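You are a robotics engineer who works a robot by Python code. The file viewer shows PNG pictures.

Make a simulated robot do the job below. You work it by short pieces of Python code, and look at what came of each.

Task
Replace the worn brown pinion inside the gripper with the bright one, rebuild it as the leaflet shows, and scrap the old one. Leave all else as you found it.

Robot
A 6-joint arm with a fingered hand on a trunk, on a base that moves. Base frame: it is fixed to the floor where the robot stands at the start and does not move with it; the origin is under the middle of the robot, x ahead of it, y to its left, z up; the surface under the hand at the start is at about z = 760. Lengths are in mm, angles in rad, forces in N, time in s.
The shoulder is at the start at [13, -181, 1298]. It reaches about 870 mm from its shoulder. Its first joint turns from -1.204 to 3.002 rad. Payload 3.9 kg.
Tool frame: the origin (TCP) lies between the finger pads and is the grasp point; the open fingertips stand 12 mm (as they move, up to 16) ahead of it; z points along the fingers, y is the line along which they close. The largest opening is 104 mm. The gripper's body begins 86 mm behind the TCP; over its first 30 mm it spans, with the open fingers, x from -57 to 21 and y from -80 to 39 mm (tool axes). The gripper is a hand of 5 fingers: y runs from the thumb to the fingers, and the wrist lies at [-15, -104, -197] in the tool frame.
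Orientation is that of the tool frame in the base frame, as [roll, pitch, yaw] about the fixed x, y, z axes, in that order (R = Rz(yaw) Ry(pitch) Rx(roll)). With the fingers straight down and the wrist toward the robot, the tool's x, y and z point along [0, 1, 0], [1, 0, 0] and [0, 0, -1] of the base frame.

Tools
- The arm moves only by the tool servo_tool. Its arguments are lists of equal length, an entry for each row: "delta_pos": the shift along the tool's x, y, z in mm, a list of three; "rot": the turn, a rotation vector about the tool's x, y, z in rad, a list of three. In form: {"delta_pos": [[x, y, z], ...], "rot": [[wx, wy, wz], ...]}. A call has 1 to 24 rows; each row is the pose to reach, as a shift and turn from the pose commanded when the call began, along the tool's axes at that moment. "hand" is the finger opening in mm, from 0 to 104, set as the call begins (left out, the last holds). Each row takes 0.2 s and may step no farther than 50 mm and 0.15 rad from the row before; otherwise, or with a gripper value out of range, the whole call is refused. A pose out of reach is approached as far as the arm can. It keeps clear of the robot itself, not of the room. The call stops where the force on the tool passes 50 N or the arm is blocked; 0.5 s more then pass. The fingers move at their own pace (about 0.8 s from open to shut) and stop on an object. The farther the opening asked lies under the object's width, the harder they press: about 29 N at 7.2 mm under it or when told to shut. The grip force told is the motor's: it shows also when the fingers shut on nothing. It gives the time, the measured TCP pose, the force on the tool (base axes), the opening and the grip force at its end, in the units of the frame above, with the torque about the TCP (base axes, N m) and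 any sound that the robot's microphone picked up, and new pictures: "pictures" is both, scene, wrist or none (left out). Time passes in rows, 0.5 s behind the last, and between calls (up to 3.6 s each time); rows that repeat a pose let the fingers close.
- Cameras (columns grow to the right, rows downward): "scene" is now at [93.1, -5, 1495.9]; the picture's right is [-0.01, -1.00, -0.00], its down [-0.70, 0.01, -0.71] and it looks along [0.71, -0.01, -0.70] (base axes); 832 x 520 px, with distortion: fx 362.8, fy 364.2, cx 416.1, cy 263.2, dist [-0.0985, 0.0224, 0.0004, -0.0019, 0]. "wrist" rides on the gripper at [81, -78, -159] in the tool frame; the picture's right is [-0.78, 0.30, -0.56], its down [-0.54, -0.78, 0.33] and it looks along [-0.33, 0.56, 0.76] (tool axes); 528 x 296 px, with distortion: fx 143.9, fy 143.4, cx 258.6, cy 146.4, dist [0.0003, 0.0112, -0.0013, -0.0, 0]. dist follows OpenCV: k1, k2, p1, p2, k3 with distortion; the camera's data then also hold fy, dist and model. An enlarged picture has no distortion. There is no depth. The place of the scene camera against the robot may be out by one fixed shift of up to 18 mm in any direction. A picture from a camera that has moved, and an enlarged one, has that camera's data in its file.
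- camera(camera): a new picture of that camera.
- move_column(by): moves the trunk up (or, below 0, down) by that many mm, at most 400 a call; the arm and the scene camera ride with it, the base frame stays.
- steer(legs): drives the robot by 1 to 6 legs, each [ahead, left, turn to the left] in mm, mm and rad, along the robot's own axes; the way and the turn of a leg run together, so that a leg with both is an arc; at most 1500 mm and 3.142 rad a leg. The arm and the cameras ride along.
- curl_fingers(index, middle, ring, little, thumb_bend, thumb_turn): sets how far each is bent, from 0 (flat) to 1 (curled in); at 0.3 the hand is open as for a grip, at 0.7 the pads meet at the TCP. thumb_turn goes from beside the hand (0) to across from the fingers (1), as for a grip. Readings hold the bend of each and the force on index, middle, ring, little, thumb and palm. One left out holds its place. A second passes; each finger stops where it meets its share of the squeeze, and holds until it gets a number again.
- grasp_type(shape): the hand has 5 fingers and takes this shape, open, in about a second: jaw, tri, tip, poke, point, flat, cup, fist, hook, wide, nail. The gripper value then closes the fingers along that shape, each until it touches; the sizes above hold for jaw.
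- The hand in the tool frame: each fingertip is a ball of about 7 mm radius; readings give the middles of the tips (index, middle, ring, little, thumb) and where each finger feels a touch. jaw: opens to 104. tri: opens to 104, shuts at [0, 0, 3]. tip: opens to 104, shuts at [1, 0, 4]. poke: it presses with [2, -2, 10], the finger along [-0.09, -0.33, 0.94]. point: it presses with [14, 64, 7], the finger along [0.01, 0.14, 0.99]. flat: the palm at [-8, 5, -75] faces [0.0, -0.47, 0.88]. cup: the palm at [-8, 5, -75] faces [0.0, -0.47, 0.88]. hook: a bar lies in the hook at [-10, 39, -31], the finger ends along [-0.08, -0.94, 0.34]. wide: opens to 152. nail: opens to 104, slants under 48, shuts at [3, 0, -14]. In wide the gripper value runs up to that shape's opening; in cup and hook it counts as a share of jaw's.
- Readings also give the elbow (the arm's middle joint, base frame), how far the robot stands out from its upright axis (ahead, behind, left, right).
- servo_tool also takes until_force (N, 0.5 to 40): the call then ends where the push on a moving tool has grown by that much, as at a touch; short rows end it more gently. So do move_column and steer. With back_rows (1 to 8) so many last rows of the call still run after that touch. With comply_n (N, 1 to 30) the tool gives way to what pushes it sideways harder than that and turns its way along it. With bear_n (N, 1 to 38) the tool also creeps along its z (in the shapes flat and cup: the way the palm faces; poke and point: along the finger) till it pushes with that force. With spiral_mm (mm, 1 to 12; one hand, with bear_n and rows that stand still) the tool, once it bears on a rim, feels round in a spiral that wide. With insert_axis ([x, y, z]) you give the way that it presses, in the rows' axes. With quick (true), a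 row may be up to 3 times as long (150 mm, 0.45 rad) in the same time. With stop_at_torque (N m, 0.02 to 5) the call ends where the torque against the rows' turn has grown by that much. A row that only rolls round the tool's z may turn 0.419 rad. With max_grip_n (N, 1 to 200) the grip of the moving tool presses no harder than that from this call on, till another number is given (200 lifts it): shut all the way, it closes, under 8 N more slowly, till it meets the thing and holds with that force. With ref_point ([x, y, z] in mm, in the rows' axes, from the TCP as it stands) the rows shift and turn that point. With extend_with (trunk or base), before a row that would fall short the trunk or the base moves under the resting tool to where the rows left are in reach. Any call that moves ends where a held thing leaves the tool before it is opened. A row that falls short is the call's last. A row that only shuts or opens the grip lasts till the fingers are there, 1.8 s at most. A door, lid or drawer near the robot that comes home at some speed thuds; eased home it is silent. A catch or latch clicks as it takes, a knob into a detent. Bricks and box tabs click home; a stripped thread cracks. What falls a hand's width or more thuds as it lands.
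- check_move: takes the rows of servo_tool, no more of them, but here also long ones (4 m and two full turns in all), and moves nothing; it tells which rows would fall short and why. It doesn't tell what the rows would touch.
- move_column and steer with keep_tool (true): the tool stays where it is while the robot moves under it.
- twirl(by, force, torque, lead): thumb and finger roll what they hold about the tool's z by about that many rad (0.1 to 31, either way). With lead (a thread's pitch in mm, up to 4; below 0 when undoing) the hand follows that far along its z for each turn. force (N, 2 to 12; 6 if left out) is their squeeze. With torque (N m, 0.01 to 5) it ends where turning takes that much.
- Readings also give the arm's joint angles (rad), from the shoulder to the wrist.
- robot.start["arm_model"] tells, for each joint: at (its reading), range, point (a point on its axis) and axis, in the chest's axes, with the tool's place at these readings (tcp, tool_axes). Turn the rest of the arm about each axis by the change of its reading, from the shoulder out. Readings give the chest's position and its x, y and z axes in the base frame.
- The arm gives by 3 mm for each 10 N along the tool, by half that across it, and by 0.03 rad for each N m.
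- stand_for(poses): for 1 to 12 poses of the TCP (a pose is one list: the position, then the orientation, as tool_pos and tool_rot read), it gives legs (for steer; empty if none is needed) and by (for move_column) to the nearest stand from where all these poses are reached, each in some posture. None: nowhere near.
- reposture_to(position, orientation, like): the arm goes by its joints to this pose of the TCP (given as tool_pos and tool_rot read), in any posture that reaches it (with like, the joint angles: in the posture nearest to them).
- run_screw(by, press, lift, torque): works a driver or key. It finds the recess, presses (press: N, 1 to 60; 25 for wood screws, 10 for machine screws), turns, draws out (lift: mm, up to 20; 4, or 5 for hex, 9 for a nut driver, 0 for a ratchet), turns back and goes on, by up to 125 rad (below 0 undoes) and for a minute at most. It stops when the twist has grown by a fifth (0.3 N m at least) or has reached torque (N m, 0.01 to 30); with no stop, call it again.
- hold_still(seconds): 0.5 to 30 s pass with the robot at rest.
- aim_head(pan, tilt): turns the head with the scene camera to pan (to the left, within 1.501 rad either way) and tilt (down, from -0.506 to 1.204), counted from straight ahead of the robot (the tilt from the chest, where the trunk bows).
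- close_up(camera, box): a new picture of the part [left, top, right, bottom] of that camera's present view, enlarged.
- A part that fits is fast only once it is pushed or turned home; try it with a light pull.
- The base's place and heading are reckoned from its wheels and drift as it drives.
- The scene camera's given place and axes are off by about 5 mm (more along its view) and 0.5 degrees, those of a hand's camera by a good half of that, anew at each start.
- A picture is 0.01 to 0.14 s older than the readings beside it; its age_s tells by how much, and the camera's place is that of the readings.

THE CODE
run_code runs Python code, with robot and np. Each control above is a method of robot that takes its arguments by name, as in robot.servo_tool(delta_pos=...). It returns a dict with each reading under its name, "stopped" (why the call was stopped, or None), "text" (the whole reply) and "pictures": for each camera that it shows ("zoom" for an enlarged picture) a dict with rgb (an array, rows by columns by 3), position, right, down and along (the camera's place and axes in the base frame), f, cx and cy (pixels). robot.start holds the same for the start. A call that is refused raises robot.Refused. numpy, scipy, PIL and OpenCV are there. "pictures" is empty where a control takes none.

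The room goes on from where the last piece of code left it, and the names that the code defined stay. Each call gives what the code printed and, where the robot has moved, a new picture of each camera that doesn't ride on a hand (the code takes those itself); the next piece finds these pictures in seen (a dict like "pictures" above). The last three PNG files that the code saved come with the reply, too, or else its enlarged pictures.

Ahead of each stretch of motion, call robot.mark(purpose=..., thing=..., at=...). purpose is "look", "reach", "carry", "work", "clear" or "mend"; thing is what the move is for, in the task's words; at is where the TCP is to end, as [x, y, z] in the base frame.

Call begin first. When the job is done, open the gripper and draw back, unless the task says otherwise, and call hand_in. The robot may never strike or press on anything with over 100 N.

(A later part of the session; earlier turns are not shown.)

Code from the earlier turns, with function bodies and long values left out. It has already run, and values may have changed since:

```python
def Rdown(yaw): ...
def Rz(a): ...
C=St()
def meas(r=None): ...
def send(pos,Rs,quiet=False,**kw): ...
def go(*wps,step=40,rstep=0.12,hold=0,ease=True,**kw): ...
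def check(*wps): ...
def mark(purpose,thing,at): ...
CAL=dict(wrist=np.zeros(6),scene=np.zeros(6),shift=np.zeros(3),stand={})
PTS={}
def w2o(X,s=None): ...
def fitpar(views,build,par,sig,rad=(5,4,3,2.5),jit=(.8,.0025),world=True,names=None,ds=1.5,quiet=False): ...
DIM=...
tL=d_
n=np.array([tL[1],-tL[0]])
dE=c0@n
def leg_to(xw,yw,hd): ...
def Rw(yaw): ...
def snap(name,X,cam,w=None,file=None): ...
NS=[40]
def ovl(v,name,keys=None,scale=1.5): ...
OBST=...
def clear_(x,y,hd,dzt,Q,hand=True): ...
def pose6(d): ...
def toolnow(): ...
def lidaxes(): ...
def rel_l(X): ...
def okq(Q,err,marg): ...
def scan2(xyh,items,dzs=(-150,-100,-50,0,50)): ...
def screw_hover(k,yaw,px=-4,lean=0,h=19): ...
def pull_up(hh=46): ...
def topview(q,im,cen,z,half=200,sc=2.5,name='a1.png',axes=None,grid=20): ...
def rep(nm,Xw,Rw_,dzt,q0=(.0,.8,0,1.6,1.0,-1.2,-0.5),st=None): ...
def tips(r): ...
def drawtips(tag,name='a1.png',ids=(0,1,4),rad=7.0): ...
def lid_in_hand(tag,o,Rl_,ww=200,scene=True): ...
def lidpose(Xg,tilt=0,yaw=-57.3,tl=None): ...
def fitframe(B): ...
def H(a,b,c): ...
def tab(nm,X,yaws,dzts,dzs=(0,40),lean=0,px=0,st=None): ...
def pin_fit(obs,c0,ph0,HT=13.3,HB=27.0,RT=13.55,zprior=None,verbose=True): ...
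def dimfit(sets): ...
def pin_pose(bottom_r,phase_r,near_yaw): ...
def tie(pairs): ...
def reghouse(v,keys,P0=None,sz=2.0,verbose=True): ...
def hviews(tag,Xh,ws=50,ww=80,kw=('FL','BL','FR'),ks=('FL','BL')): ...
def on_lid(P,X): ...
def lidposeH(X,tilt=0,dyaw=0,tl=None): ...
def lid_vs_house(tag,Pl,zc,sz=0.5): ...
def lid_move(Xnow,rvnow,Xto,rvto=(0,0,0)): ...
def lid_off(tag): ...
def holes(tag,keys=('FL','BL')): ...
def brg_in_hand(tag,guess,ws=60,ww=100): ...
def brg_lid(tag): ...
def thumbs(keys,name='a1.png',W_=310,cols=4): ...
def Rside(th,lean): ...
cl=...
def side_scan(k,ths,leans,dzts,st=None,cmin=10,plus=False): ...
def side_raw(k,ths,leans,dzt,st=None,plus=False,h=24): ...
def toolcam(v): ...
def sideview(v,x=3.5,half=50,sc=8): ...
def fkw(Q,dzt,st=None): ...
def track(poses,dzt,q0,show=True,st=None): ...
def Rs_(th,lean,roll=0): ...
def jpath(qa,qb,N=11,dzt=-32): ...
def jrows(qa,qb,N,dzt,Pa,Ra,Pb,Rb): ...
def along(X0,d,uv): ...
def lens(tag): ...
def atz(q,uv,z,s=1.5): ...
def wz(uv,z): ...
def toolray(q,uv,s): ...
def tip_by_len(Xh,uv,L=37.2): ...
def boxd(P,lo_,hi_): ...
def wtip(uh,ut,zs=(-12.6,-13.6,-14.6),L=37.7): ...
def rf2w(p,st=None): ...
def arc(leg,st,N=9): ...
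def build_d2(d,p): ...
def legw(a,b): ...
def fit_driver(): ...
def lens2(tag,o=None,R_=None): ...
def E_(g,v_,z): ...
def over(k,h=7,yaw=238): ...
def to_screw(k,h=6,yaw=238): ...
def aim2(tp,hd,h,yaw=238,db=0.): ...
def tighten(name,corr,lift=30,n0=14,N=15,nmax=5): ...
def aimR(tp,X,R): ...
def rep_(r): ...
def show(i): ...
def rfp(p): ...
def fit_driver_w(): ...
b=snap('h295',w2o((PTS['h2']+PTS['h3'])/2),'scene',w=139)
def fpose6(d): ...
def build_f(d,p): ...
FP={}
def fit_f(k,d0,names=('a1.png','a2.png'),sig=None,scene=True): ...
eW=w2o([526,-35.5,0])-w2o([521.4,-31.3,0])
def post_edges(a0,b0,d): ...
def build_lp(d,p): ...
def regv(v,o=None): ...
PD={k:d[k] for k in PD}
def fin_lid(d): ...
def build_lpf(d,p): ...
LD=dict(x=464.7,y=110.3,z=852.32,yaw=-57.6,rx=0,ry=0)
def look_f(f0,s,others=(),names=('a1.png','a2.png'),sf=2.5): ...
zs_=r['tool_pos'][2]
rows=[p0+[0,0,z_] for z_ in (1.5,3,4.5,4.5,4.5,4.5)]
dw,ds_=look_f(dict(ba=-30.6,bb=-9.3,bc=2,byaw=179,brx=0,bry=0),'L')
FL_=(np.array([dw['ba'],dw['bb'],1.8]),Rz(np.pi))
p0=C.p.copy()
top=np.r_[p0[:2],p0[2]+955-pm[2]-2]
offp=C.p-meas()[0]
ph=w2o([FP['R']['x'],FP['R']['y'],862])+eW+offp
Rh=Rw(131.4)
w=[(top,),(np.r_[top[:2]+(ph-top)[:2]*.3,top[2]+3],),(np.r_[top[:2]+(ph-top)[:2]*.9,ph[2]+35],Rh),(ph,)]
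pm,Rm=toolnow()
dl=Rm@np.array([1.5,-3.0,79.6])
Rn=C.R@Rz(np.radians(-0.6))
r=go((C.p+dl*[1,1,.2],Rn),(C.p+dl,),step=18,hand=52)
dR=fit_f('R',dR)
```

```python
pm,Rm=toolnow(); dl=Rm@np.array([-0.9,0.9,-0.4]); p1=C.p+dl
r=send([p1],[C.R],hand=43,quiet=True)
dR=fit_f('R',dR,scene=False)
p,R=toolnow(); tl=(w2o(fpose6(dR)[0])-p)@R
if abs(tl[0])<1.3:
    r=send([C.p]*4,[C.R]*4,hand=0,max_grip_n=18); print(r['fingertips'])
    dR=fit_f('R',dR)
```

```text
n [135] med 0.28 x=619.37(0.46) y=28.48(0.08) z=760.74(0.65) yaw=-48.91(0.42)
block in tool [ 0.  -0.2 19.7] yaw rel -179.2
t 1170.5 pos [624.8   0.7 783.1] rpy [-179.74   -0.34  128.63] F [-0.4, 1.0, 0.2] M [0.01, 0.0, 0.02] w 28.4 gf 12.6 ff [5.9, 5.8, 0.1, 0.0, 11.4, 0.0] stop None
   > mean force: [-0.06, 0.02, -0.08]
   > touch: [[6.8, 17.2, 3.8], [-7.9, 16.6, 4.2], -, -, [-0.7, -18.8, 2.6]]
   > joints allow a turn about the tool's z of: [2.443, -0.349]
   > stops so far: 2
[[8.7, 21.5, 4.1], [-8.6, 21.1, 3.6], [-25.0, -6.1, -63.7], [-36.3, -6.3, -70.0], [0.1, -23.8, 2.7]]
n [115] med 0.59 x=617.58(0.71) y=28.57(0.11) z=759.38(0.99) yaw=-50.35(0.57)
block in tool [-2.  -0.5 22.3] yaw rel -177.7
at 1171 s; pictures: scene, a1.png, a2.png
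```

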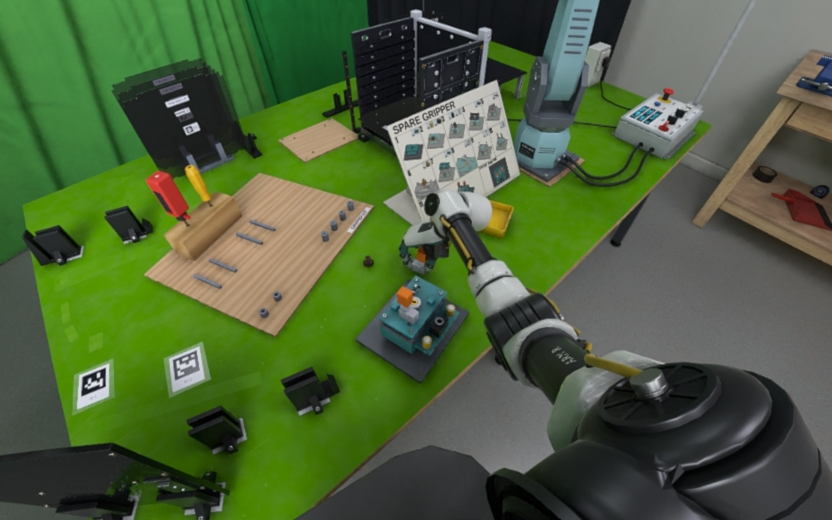

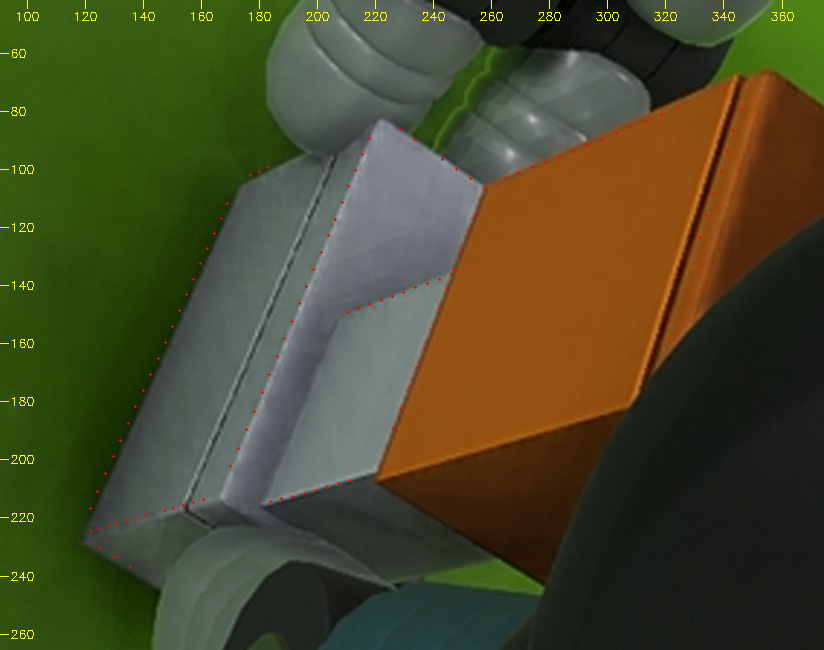

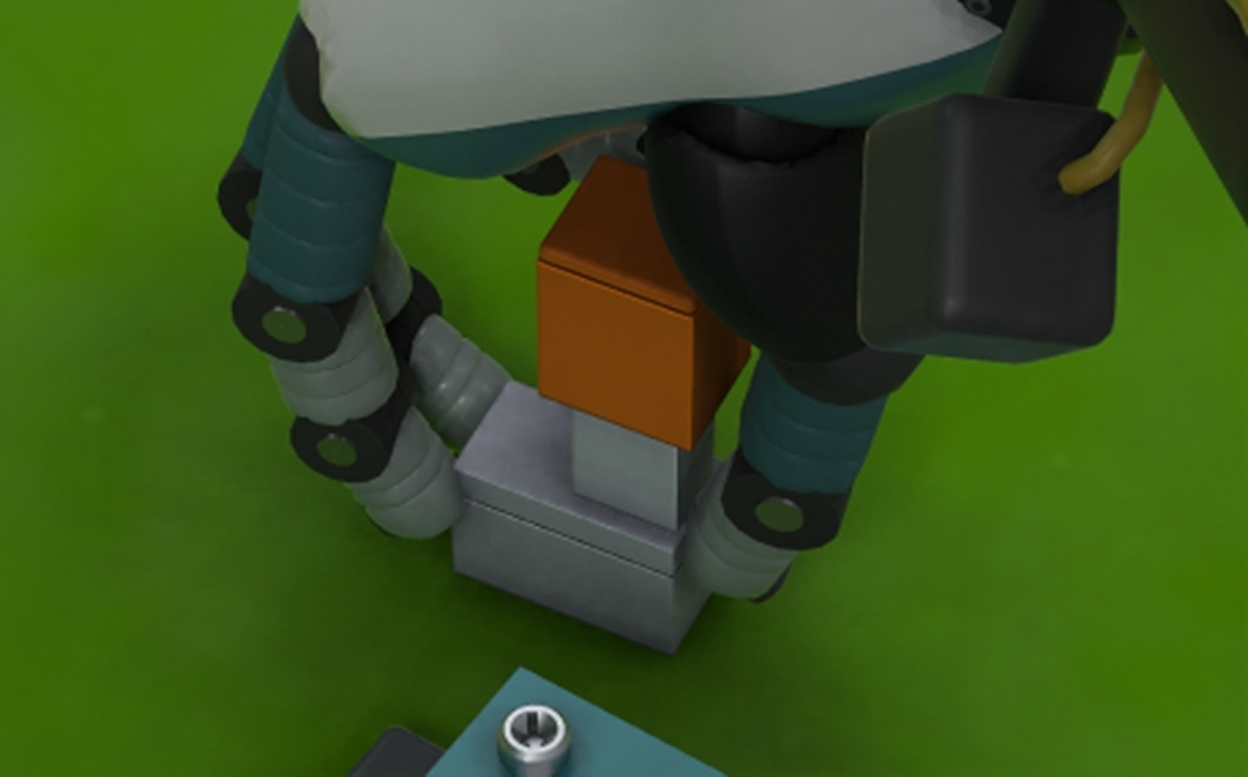

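```python
A=lidaxes(); offp=C.p-meas()[0]
tgt=np.array([458.7,111.1,892.3])+A@np.array([63.3,17.0,6.0])+offp; print(tgt)
mark('carry','right grey finger',tgt); p0=C.p.copy()
w=[(p0+[0,0,25],),(np.r_[p0[:2]+(tgt-p0)[:2]*.08,tgt[2]-15],),(np.r_[p0[:2]+(tgt-p0)[:2]*.4,tgt[2]+6],Rw(126)),(np.r_[p0[:2]+(tgt-p0)[:2]*.88,tgt[2]+6],Rw(122.8)),(tgt,)]
check(*w); r=go(*w,step=28,hold=1); print(r['fingertips'])
dw,ds_=look_f(dict(ba=32.3,bb=8,bc=25,byaw=0,brx=0,bry=0),'R',others=[FL_])
```

```text
[506.36  65.14 903.61]
every row is in reach
t 1173.8 pos [506.8  64.3 900.5] rpy [-179.45   -0.23  119.46] F [0.1, 0.7, -0.2] M [-0.01, 0.01, 0.01] w 25.6 gf 12.5 ff [5.6, 9.6, 0.1, 0.1, 11.7, 0.0] stop None
   > touch: [[5.7, 16.4, 4.2], [-7.9, 17.8, 5.3], -, -, [-0.1, -16.1, 2.8]]
   > joints allow a turn about the tool's z of: [2.269, -1.222]
   > stops so far: 2
[[8.5, 16.8, 4.4], [-8.7, 22.1, 5.1], [-25.0, -4.0, -64.1], [-37.2, -6.3, -70.3], [-0.2, -20.8, 3.2]]
n [680] med 0.43 x=469.99(0.10) y=105.94(0.08) z=852.00(0.32) yaw=-57.66(0.12) ba=34.48(0.58) bb=12.38(0.86) bc=25.66(1.25) byaw=-1.52(1.05) brx=-0.53(0.66) bry=-0.72(0.39) rx=-0.17(0.12) ry=-0.03(0.14)
n [479] med 0.58 x=464.66(0.06) y=110.38(0.05) z=852.32(0.05) yaw=-57.69(0.07) ba=34.39(0.18) bb=11.55(0.42) bc=25.66(0.05) byaw=-4.27(0.63) brx=0.11(0.77) bry=-0.14(0.42)
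wrist socket-post [ 2.5  4.4 25.6] yaw -1.5 tilt -0.5 -0.7
scene socket-post [ 2.8  3.6 25.7] yaw -4.3 tilt 0.1 -0.1
at 1174 s; pictures: scene, a2.png, a1.png
```

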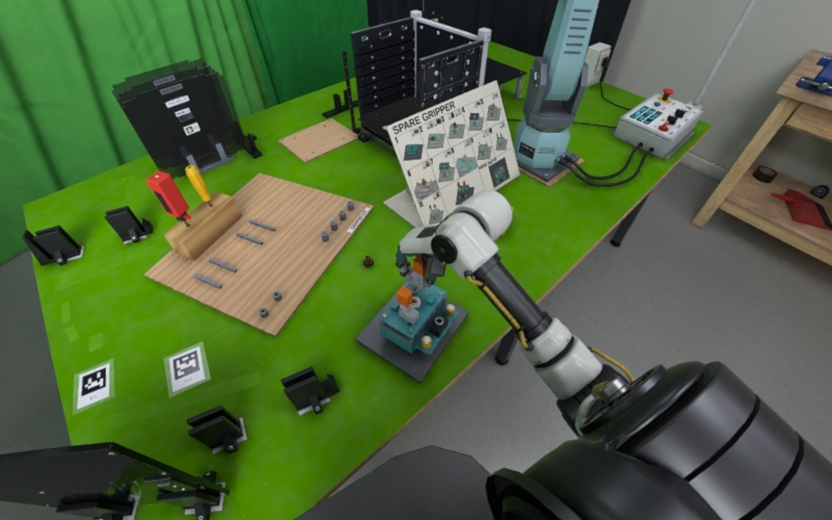

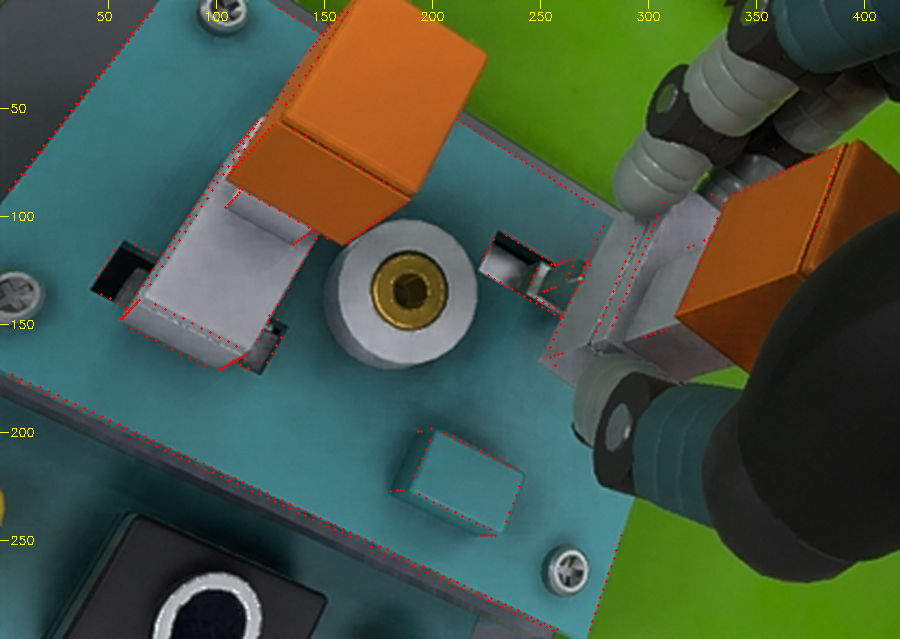

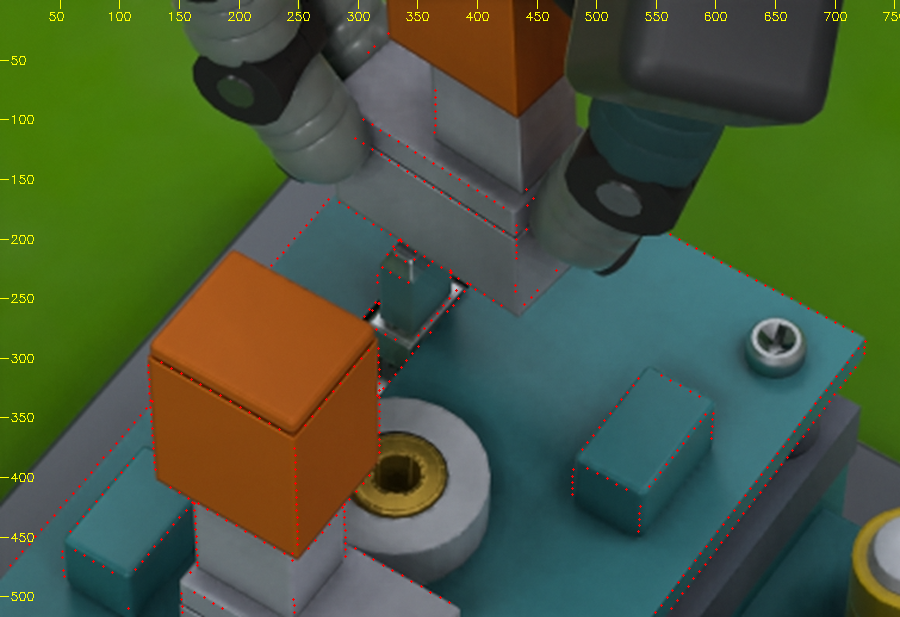

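```python
def look_f2(f0,s,others=(),sy=4,names=('a1.png','a2.png')):
    NS[0]+=1; t=str(NS[0]); X=H(f0['ba'],f0['bb'],15)
    A_=snap('sF'+t,w2o(X),'scene',w=70); B_=snap('wF'+t,w2o(X)+eW,'wrist',w=150); B2=snap('wG'+t,w2o(X+[0,0,f0['bc']-5])+eW,'wrist',w=70)
    for v in (B_,B2): v['jid']='w'; v['tips_']=v['tips']
    A_['jid']='s'
    d=dict(DIM,**PD); d.update(LD); d.update(f0); d['others']=list(others); d['x']+=2.4; d['y']-=2.1
    sg=dict(ba=2,bb=2,bc=1.2,byaw=sy,brx=2,bry=2)
    d=fitpar([A_,B_,B2],build_lpf,d,sg,rad=(20,14,10,7,5,3,2.5),jit=(4,.008),names=[names[0],None,names[1]],ds=1.)
    of,Rf=fin_lid(d); sk=of+Rf@[0,10.0,0]; print('socket-post',(sk-[d['a'+s],d['b'+s],0]).round(1),'yaw %.1f tilt %.1f %.1f'%((d['byaw']+90)%180-90,d['brx'],d['bry']))
    return d
d2=look_f2(dict(ba=34.3,bb=11,bc=26,byaw=-6,brx=0,bry=0),'R',others=[FL_])
```

```text
n [728, 1140, 371] med 0.40 ba=34.73(0.23) bb=9.93(0.22) bc=25.69(0.44) byaw=-6.87(0.22) brx=-3.09(0.22) bry=-0.59(0.14)
socket-post [ 3.6  1.9 25.2] yaw -6.9 tilt -3.1 -0.6
at 1174 s; pictures: a1.png, a2.png
```

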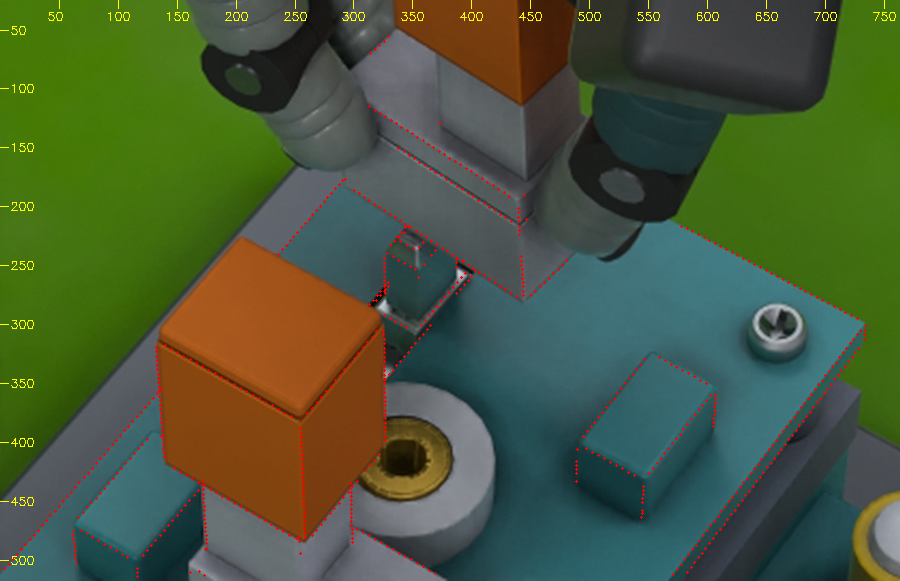

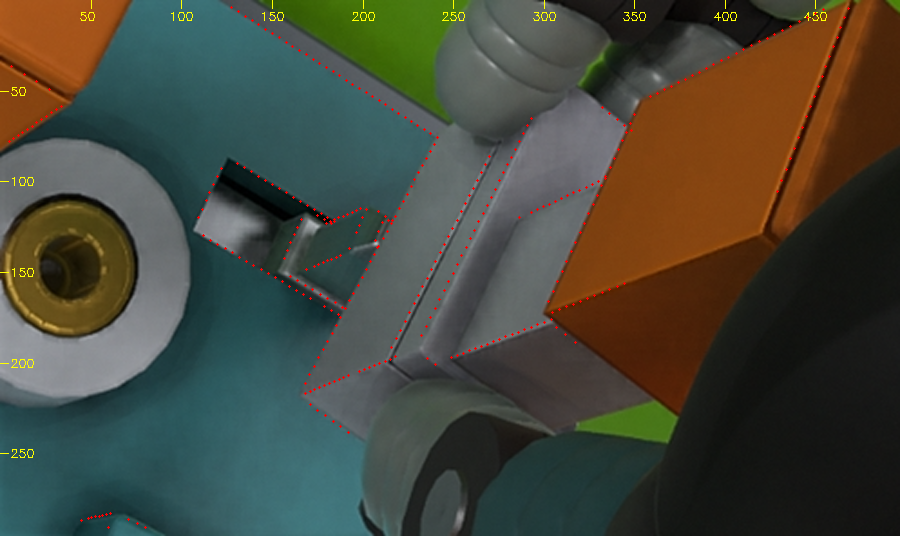

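```python
def align_f(d,s,c):
    A=Rz(-CAL['stand'][C.stand][2])@pose6(d)[1]; of,Rf=fin_lid(d); sk=of+Rf@[0,10.0,0]
    Rt=Rz(0 if s=='R' else np.pi); dRl=Rt@Rf.T; dR=A@dRl@A.T
    pm,Rm=meas(); ski=C.skt   # socket in the tool frame
    dp=A@(np.array([d['a'+s],d['b'+s],c])-sk)+Rm@ski-dR@Rm@ski
    return C.p+dp,dR@C.R
C.skt=np.array([-3.5,10,22.])
w=align_f(d2,'R',19.3); print(w[0]-C.p); check(w); mark('carry','right grey finger',w[0])
r=go(w,step=4,rstep=.035,hold=1); print(r['fingertips'])
d2=look_f2(dict(ba=32.3,bb=8,bc=19.3,byaw=0,brx=0,bry=0),'R',others=[FL_],sy=3)
```

```text
[-3.96  0.17 -6.4 ]
every row is in reach
t 1175.1 pos [501.7  63.4 893.6] rpy [177.27  -1.03 126.17] F [0.5, -0.2, 0.2] M [-0.01, 0.05, 0.0] w 25.6 gf 12.5 ff [5.5, 9.5, 0.0, 0.0, 11.7, 0.0] stop None
   > touch: [[4.6, 16.8, 4.0], [-8.2, 18.7, 5.0], -, -, [0.8, -15.4, 3.1]]
   > joints allow a turn about the tool's z of: [2.269, -1.222]
   > stops so far: 2
[[8.5, 16.8, 4.4], [-8.7, 22.1, 5.1], [-25.0, -4.0, -64.1], [-37.2, -6.3, -70.3], [-0.2, -20.8, 3.2]]
n [813, 989, 322] med 0.38 ba=32.28(0.17) bb=7.39(0.17) bc=16.89(0.34) byaw=-0.22(0.20) brx=-0.02(0.12) bry=0.15(0.11)
socket-post [ 0.  -0.6 16.9] yaw -0.2 tilt -0.0 0.2
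at 1175 s; pictures: scene, a1.png, a2.png
```

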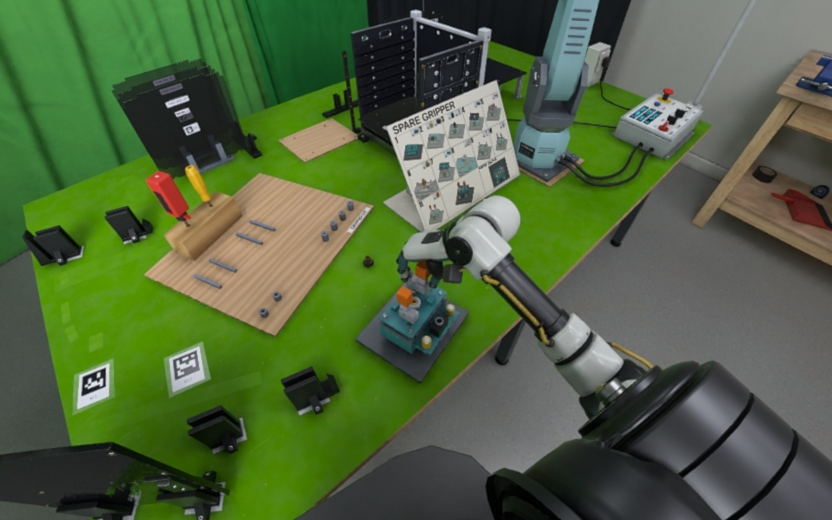

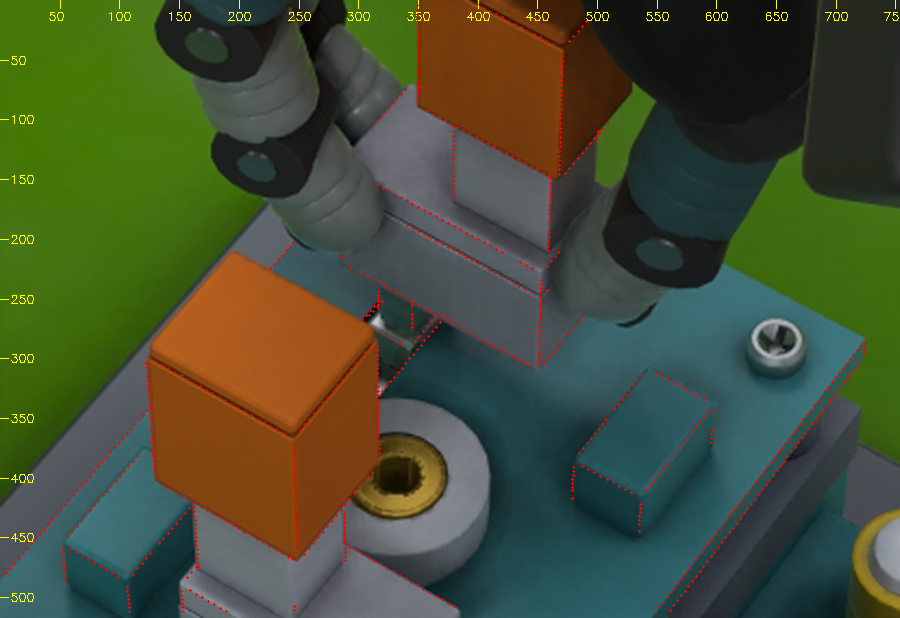

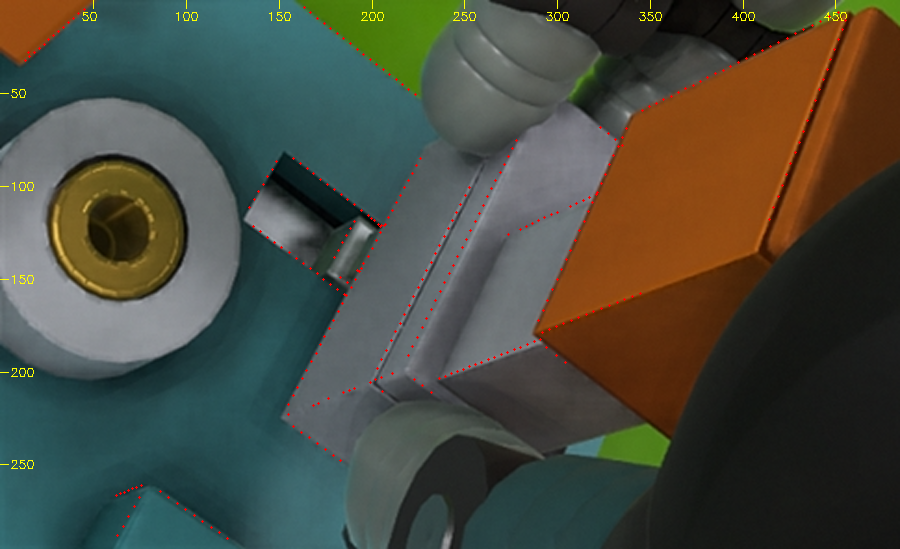

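```python
A=Rz(-CAL['stand'][C.stand][2])@pose6(d2)[1]; c_=A@np.array([0,1.0,0]); p0=C.p.copy(); z0=meas()[0][2]
mark('carry','right grey finger',p0+c_+[0,0,-15.5])
rows=[p0+c_+[0,0,z_] for z_ in (-.5,-2,-4,-6.5,-9,-11.5,-14,-16,-18,-20)]
r=send(rows,[C.R]*len(rows),until_force=5); print(r['tool_pos'][2]-z0,r.get('heard'),r['fingertips'])
d2=look_f2(dict(ba=32.3,bb=8.4,bc=17+r['tool_pos'][2]-z0,byaw=0,brx=0,bry=0),'R',others=[FL_],sy=3)
```

```text
t 1177.7 pos [502.   64.2 876.8] rpy [177.22  -1.2  126.22] F [-2.1, 1.2, 0.9] M [-0.02, 0.07, 0.05] w 26.5 gf 18.5 ff [5.3, 12.0, 0.0, 0.0, 16.4, 0.0] stop stopped in row 10: the force on the tool changed by as much as was asked; the commanded pose now lies on the row's line, as far along as the tool got
   > touch: [[5.2, 16.0, 2.9], [-9.8, 16.8, 3.2], -, -, [-0.6, -16.1, 2.1]]
   > joints allow a turn about the tool's z of: [2.443, -1.222]
   > heard: snap
   > stops so far: 2
   > stopped in row 10: the force on the tool changed by as much as was asked; the commanded pose now lies on the row's line, as far along as the tool got
-16.800000000000068 snap [[8.9, 15.6, 3.2], [-9.7, 21.5, 3.5], [-25.0, -4.0, -64.1], [-37.2, -6.3, -70.3], [-0.2, -20.8, 3.2]]
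n [708, 883, 271] med 0.38 ba=32.15(0.18) bb=8.39(0.19) bc=1.65(0.37) byaw=-0.35(0.22) brx=-0.07(0.13) bry=-0.21(0.11)
socket-post [-0.1  0.4  1.6] yaw -0.3 tilt -0.1 -0.2
at 1178 s; pictures: scene, a1.png, a2.png
```

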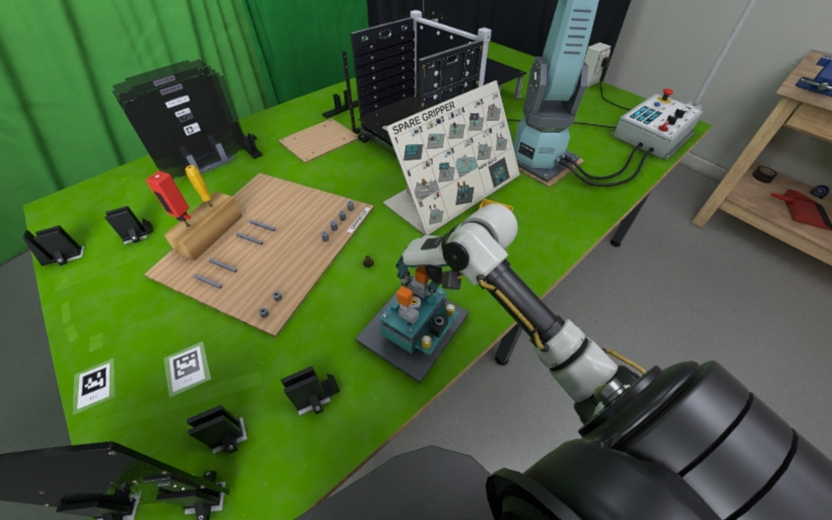

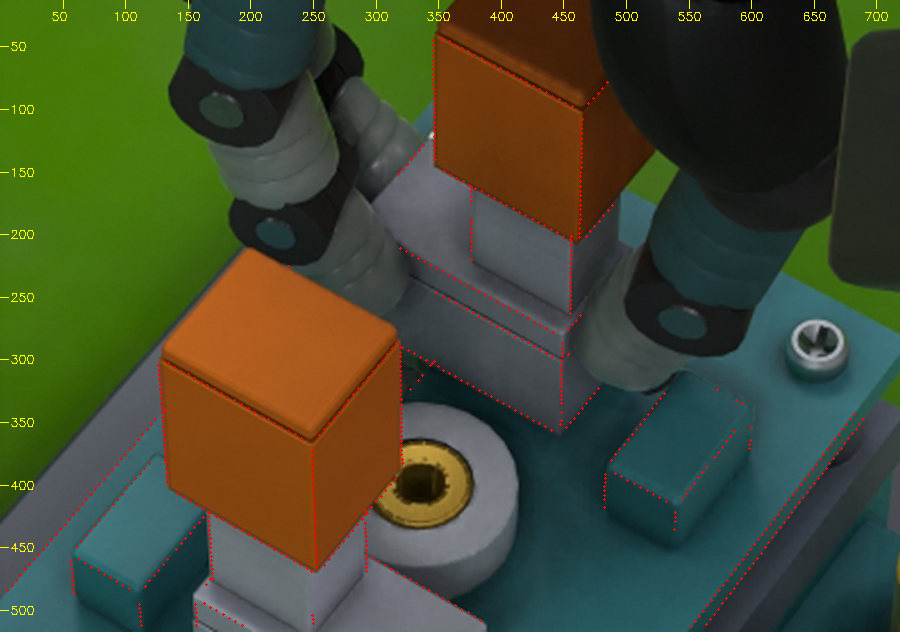

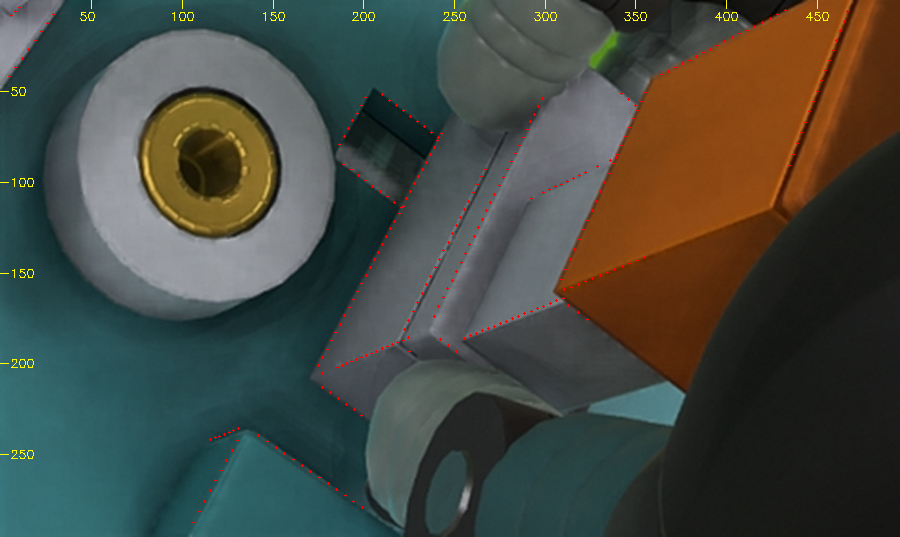

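```python
mark('work','right grey finger',C.p+[0,0,-1])
r=send([C.p]*4,[C.R]*4,bear_n=10); zs_=r['tool_pos'][2]
p0=C.p.copy(); rows=[p0+[0,0,z_] for z_ in (2.5,4.5,6.5,8,8.5,8.5,8.5)]
r=send(rows,[C.R]*len(rows)); print(r['tool_pos'][2]-zs_,r.get('heard'),r['fingertips'])
d2=look_f2(dict(ba=32.3,bb=8.4,bc=1.8,byaw=0,brx=0,bry=0),'R',others=[FL_],sy=3)
```

```text
t 1179.0 pos [501.9  64.7 875.6] rpy [177.1   -0.86 126.22] F [-2.8, -1.3, 8.1] M [-0.06, 0.05, 0.02] w 26.2 gf 18.1 ff [5.5, 12.3, 0.0, 0.1, 18.2, 0.1] stop None
   > mean force: [-2.7, -0.55, 7.21]
   > touch: [[5.1, 15.9, 3.5], [-8.9, 16.6, 3.7], -, -, [1.1, -16.5, 2.9]]
   > joints allow a turn about the tool's z of: [2.443, -1.222]
   > stops so far: 2
t 1180.7 pos [502.8  63.7 876.9] rpy [177.27  -0.97 126.28] F [-1.7, -0.3, -5.3] M [-0.02, 0.06, 0.05] w 24.9 gf 17.4 ff [4.9, 11.8, 0.1, 0.0, 15.9, 0.0] stop None
   > mean force: [-1.36, 0.05, -4.29]
   > touch: [[5.4, 16.5, 4.2], [-8.9, 18.4, 4.4], -, -, [0.6, -16.1, 3.8]]
   > joints allow a turn about the tool's z of: [2.443, -1.222]
   > stops so far: 2
1.2999999999999545 None [[8.8, 15.8, 4.1], [-9.7, 21.5, 3.5], [-25.0, -4.0, -64.1], [-37.2, -6.3, -70.3], [-0.3, -21.5, 3.2]]
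n [736, 921, 304] med 0.38 ba=32.81(0.18) bb=8.51(0.17) bc=2.21(0.36) byaw=-0.22(0.20) brx=-0.55(0.12) bry=-0.29(0.11)
socket-post [0.6 0.6 2.1] yaw -0.2 tilt -0.6 -0.3
at 1181 s; pictures: scene, a1.png, a2.png
```

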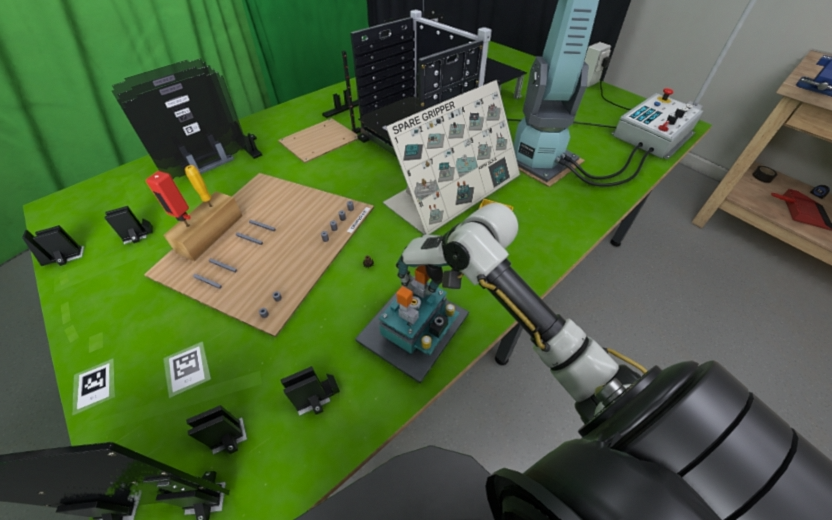

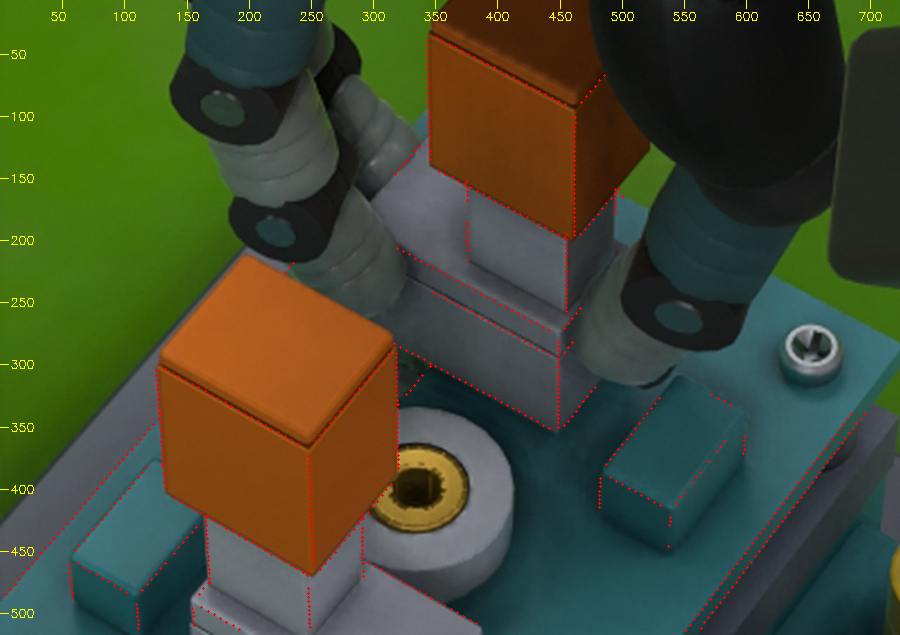

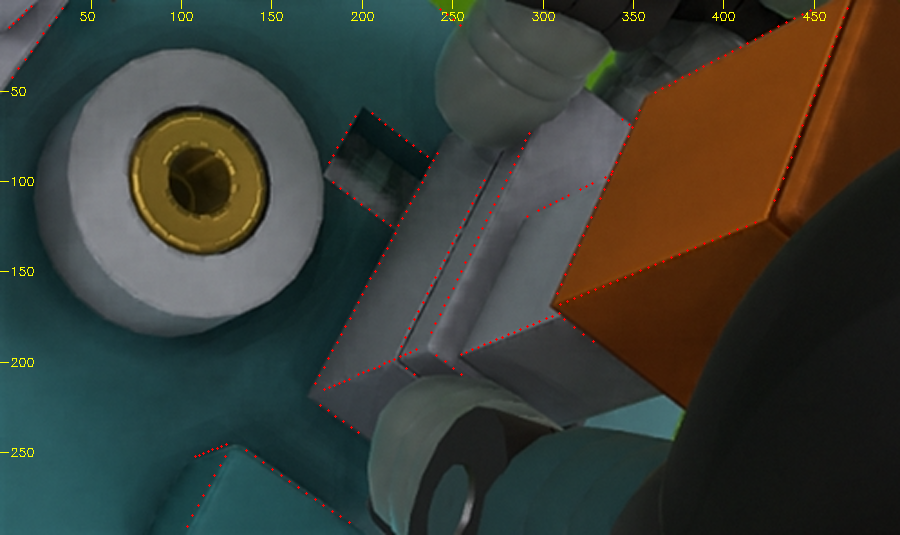

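```python
PTS['old']=np.array([683.9,142.3,786.])
a=snap('p300',w2o([683.9,142.3,778]),'scene',w=30); ovl(a,'a1.png',keys=['old'])
tab('pin',[684,142,786],[90,95,100,105,110],[-24],dzs=(0,50),st=(12.5,315.2,8.1))
stB=(126,-22,8); print(dE-n@np.array(stB[:2]))
tab('bin',[695,-228,790],[85,95,105,115],[-24],dzs=(0,110),st=stB)
```

```text
pin -24 90:s80/v7/c51 95:s80/v14/c49 100:s77/v16/c48 105:s73/v10/c48 110:s68/v3/c49
220.3198776323261
bin -24 85:s97/v3/c99 95:s95/v3/c99 105:s94/v-8/c99 115:s93/v-7/c99
at 1181 s; pictures: a1.png
```

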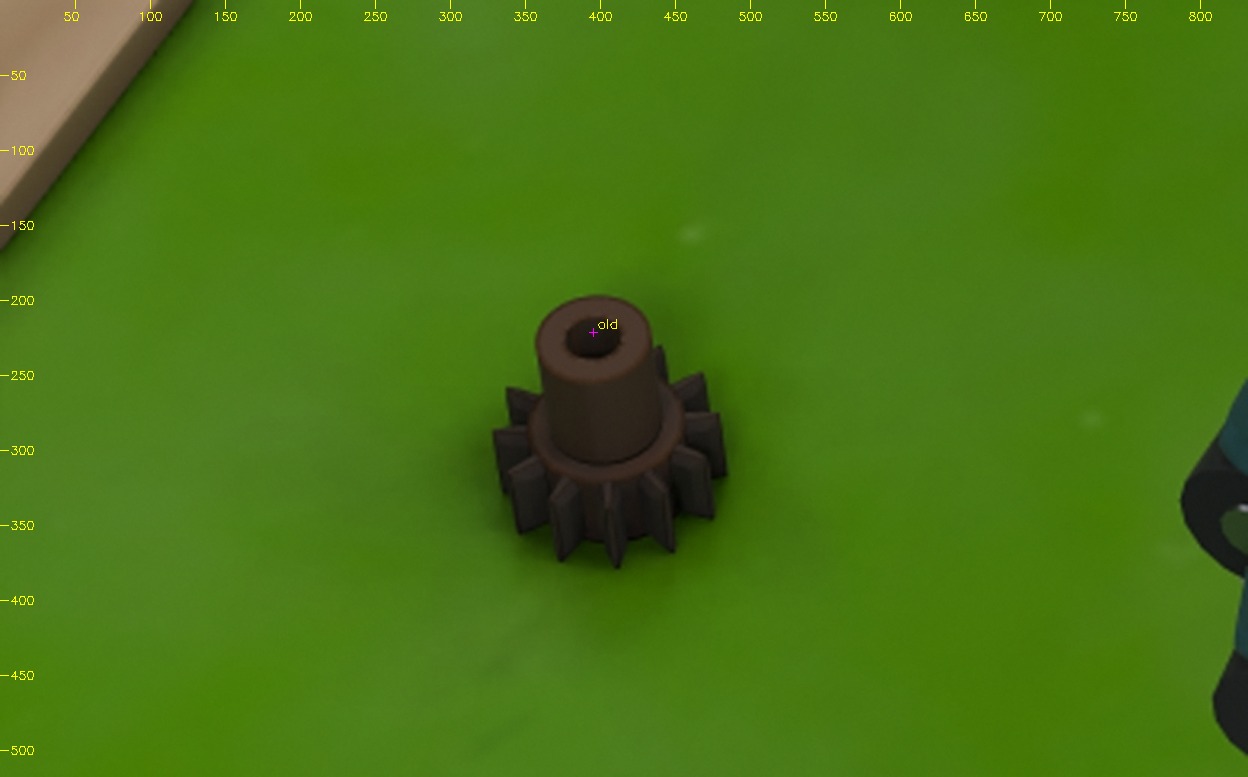

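```python
print(OBST['grip'][:,2].max())
OBST['pads']=np.array([H(a_,b_,c_) for a_ in (-41,-21,22,42) for b_ in (-12,12) for c_ in (50,80)])
p0=C.p.copy(); pm=meas()[0]; top=np.r_[p0[:2],p0[2]+955-pm[2]-2]
poses=[(np.array([497,96,955.]),Rdown(129)),(np.array([560,112,950.]),Rdown(120)),(np.array([670,140,860.]),Rdown(105)),(np.array([684,142,812.]),Rdown(105)),(np.array([684,142,786.]),Rdown(105))]
Q=track(poses,-24,C.r['joint angles'],st=(12.5,315.2,8.1))
cl=min(min(list(clear_(12.5,315.2,8.1,-24,q_,hand=False).values())+[99]) for q_ in Q); assert cl>25
mark('clear','right grey finger',top)
r=send([p0+[0,0,-2]]*2+[p0+[0,0,3]],[C.R]*3,hand=56); assert max(r['finger forces'])<1
offp=C.p-meas()[0]
ph=w2o([683.6,142.3,815])+eW+offp; Rh=Rw(105)
r=go((top,),step=25,ease=False); assert not r['stopped']
mark('reach','old brown pinion',ph-[0,0,28])
w=[(np.r_[top[:2]+(ph-top)[:2]*.35,top[2]-3],Rw(120)),(np.r_[top[:2]+(ph-top)[:2]*.92,ph[2]+45],Rh),(ph,)]
check(*w); r=go(*w,step=35,hand=30,max_grip_n=12); print(r['fingertips'])
a=snap('p301',w2o([683.9,142.3,780]),'scene',w=45); ovl(a,'a1.png',keys=['old'])
b=snap('q301',w2o([683.9,142.3,780])+eW,'wrist',w=70); ovl(b,'a2.png',keys=['old'],scale=2)
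```

```text
875.0
[497.  96. 955.] [ 0.17  0.6   2.12  0.85 -1.52 -0.14] err 0.0 s58 low 963 {}
[560. 112. 950.] [ 0.37  0.34  1.9   0.56 -1.59 -0.19] err 0.0 s79 low 958 {}
[670. 140. 860.] [ 0.61  0.11  1.23  0.19 -1.19 -0.16] err 0.0 s102 low 868 {'pads': 38}
[684. 142. 812.] [ 0.66  0.09  1.    0.2  -1.   -0.2 ] err 0.0 s83 low 820 {'pads': 20}
[684. 142. 786.] [ 0.67  0.09  0.89  0.21 -0.91 -0.22] err 0.0 s73 low 794 {'pads': 7}
Traceback (most recent call last):
  File "code620", line 6, in <module>
    cl=min(min(list(clear_(12.5,315.2,8.1,-24,q_,hand=False).values())+[99]) for q_ in Q); assert cl>25
                                                                                                  ^^^^^
AssertionError
at 1181 s; pictures: none, as the robot has not moved
```

```python
print('here'); tab('pin',[684,142,786],[80,90,115,122,130,138],[-24,-50],dzs=(0,50),st=(12.5,315.2,8.1))
for s_,hd_ in [(150,8),(220,15),(300,20),(355,20),(355,35),(420,30),(420,45),(500,45)]:
    xy=np.array([12.5,315.2])-s_*tL-3*n; st=(*xy,hd_); print('stand',np.round(st))
    tab('  pin',[684,142,786],list(np.array([70,85,100,115,130])+hd_),[-24],dzs=(0,60),st=st)
    tab('  bin',[695,-228,790],list(np.array([55,70,85,100,115])+hd_),[-24],dzs=(0,90),st=st)
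```

```text
here
pin -24 80:s74/v-7/c1 90:s80/v7/c1 115:s62/v-2/c11 122:s52/v-5/c16 130:s37/v1/c24 138:--
pin -50 80:s86/v-7/c-10 90:s91/v7/c-11 115:s76/v1/c-1 122:s68/v0/c2 130:s56/v5/c9 138:s41/v17/c18
stand [ 57. 172.   8.]
  pin -24 78:-- 93:-- 108:-- 123:s91/v-3/c1 138:s74/v-6/c11
  bin -24 63:s75/v2/c99 78:s68/v25/c99 93:s55/v10/c99 108:s33/v6/c99 123:--
stand [ 79. 106.  15.]
  pin -24 85:-- 100:-- 115:-- 130:s99/v-9/c-3 145:s90/v-5/c8
  bin -24 70:s92/v11/c99 85:s86/v18/c99 100:s77/v0/c99 115:s68/v3/c99 130:s56/v28/c99
stand [105.  30.  20.]
  pin -24 90:-- 105:-- 120:-- 135:-- 150:s97/v-5/c18
  bin -24 75:s81/v4/c99 90:s76/v12/c99 105:s72/v-5/c99 120:s69/v0/c99 135:s67/v24/c99
stand [122. -23.  20.]
  pin -24 90:-- 105:-- 120:-- 135:-- 150:--
  bin -24 75:s86/v-5/c99 90:s80/v11/c99 105:s76/v-7/c99 120:s74/v-4/c99 135:s73/v16/c99
stand [122. -23.  35.]
  pin -24 105:-- 120:s93/v-1/c-4 135:s98/v-5/c14 150:s101/v-10/c29 165:s99/v5/c44
  bin -24 90:-- 105:-- 120:-- 135:-- 150:--
stand [142. -84.  30.]
  pin -24 100:-- 115:-- 130:-- 145:-- 160:--
  bin -24 85:s63/v-4/c99 100:s55/v-3/c99 115:s48/v-14/c99 130:s43/v3/c99 145:s43/v25/c99
stand [142. -84.  45.]
  pin -24 115:s92/v-15/c2 130:s96/v3/c24 145:s99/v-11/c36 160:s100/v-6/c53 175:s98/v10/c71
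  bin -24 100:-- 115:-- 130:-- 145:-- 160:--
stand [ 168. -160.   45.]
  pin -24 115:-- 130:-- 145:s96/v3/c51 160:s100/v-10/c66 175:s95/v-1/c79
  bin -24 100:-- 115:-- 130:-- 145:-- 160:--
at 1181 s; pictures: none, as the robot has not moved
```

```python
for s_,hd_ in [(300,22),(330,22),(330,26),(360,24),(390,26)]:
    xy=np.array([12.5,315.2])-s_*tL-6*n; st=(*xy,hd_); print('stand',np.round(st),'gap %.0f'%(dE-n@xy))
    tab('  pin',[684,142,786],[150,160,170,180,190,200],[-24],dzs=(0,70),st=st)
    tab('  bin',[695,-228,790],[120,135,150,165,180],[-24],dzs=(0,70),st=st)
print(OBST['leaf'].min(0),OBST['leaf'].max(0))
```

```text
stand [102.  29.  22.] gap 227
  pin -24 150:s98/v-5/c18 160:s88/v4/c24 170:s76/v20/c29 180:s60/v32/c38 190:s40/v30/c54 200:--
  bin -24 120:s70/v0/c99 135:s67/v24/c99 150:s64/v33/c99 165:s55/v30/c99 180:s37/v27/c99
stand [111.   0.  22.] gap 227
  pin -24 150:s98/v-8/c23 160:s88/v0/c29 170:s76/v15/c35 180:s60/v31/c44 190:s39/v31/c61 200:--
  bin -24 120:s73/v-3/c99 135:s71/v20/c99 150:s69/v33/c99 165:s64/v30/c99 180:s51/v27/c99
stand [111.   0.  26.] gap 227
  pin -24 150:s101/v-7/c23 160:s95/v0/c29 170:s84/v15/c34 180:s70/v32/c40 190:s54/v31/c51 200:s31/v29/c54
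  bin -24 120:s57/v-2/c99 135:s56/v20/c99 150:s57/v33/c99 165:s58/v30/c99 180:s53/v27/c99
stand [121. -28.  24.] gap 227
  pin -24 150:-- 160:s91/v-2/c35 170:s79/v10/c40 180:s64/v26/c49 190:s45/v31/c63 200:--
  bin -24 120:s70/v-5/c99 135:s68/v16/c99 150:s67/v33/c99 165:s67/v30/c99 180:s62/v27/c99
stand [130. -57.  26.] gap 227
  pin -24 150:-- 160:-- 170:s80/v6/c47 180:s66/v21/c55 190:s48/v32/c65 200:s18/v30/c54
  bin -24 120:s67/v-5/c99 135:s66/v12/c99 150:s65/v32/c99 165:s66/v30/c99 180:s67/v27/c99
[ 720.  -278.8  760. ] [ 966.5   28.  1015. ]
at 1181 s; pictures: none, as the robot has not moved
```

```python
stB=(121,-28,24)
print([round(dE-n@np.array(s[:2])) for s in arc(legw((12.5,315.2,8.1),stB),(12.5,315.2,8.1))], leg_to(*stB))
p0=C.p.copy(); pm=meas()[0]; top=np.r_[p0[:2],p0[2]+966-pm[2]-3]
mark('clear','right grey finger',top)
r=send([p0+[0,0,-2]]*2+[p0+[0,0,3]],[C.R]*3,hand=56); assert max(r['finger forces'])<1
r=go((top,),step=25,ease=False); assert not r['stopped']
a=snap('g302',w2o(H(0,0,30)),'scene',w=90); ovl(a,'a1.png',keys=['x'])
b=snap('w302',w2o(H(0,0,20))+eW,'wrist',w=170); ovl(b,'a2.png',keys=['x'],scale=2)
```

```text
[221, 228, 232, 235, 237, 237, 235, 232, 227] [9.390548259767579, -360.8875549562957, 0.277386825075264]
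t 1181.8 pos [503.6  64.9 882.3] rpy [177.16  -0.86 126.17] F [-0.1, 0.0, -0.6] M [-0.03, -0.02, -0.03] w 54.9 gf 0.1 ff [0.1, 0.0, 0.0, 0.0, 0.1, 0.0] stop None
   > joints allow a turn about the tool's z of: [2.443, -1.222]
   > stops so far: 2
t 1183.2 pos [501.7  64.2 967.7] rpy [177.16  -0.86 126.17] F [-0.6, -0.2, -0.6] M [-0.01, 0.01, 0.04] w 55.9 gf 0.0 ff [0.0, 0.0, 0.1, 0.0, 0.1, 0.0] stop None
   > joints allow a turn about the tool's z of: [2.094, -1.047]
   > stops so far: 2
at 1183 s; pictures: scene, a1.png, a2.png
```

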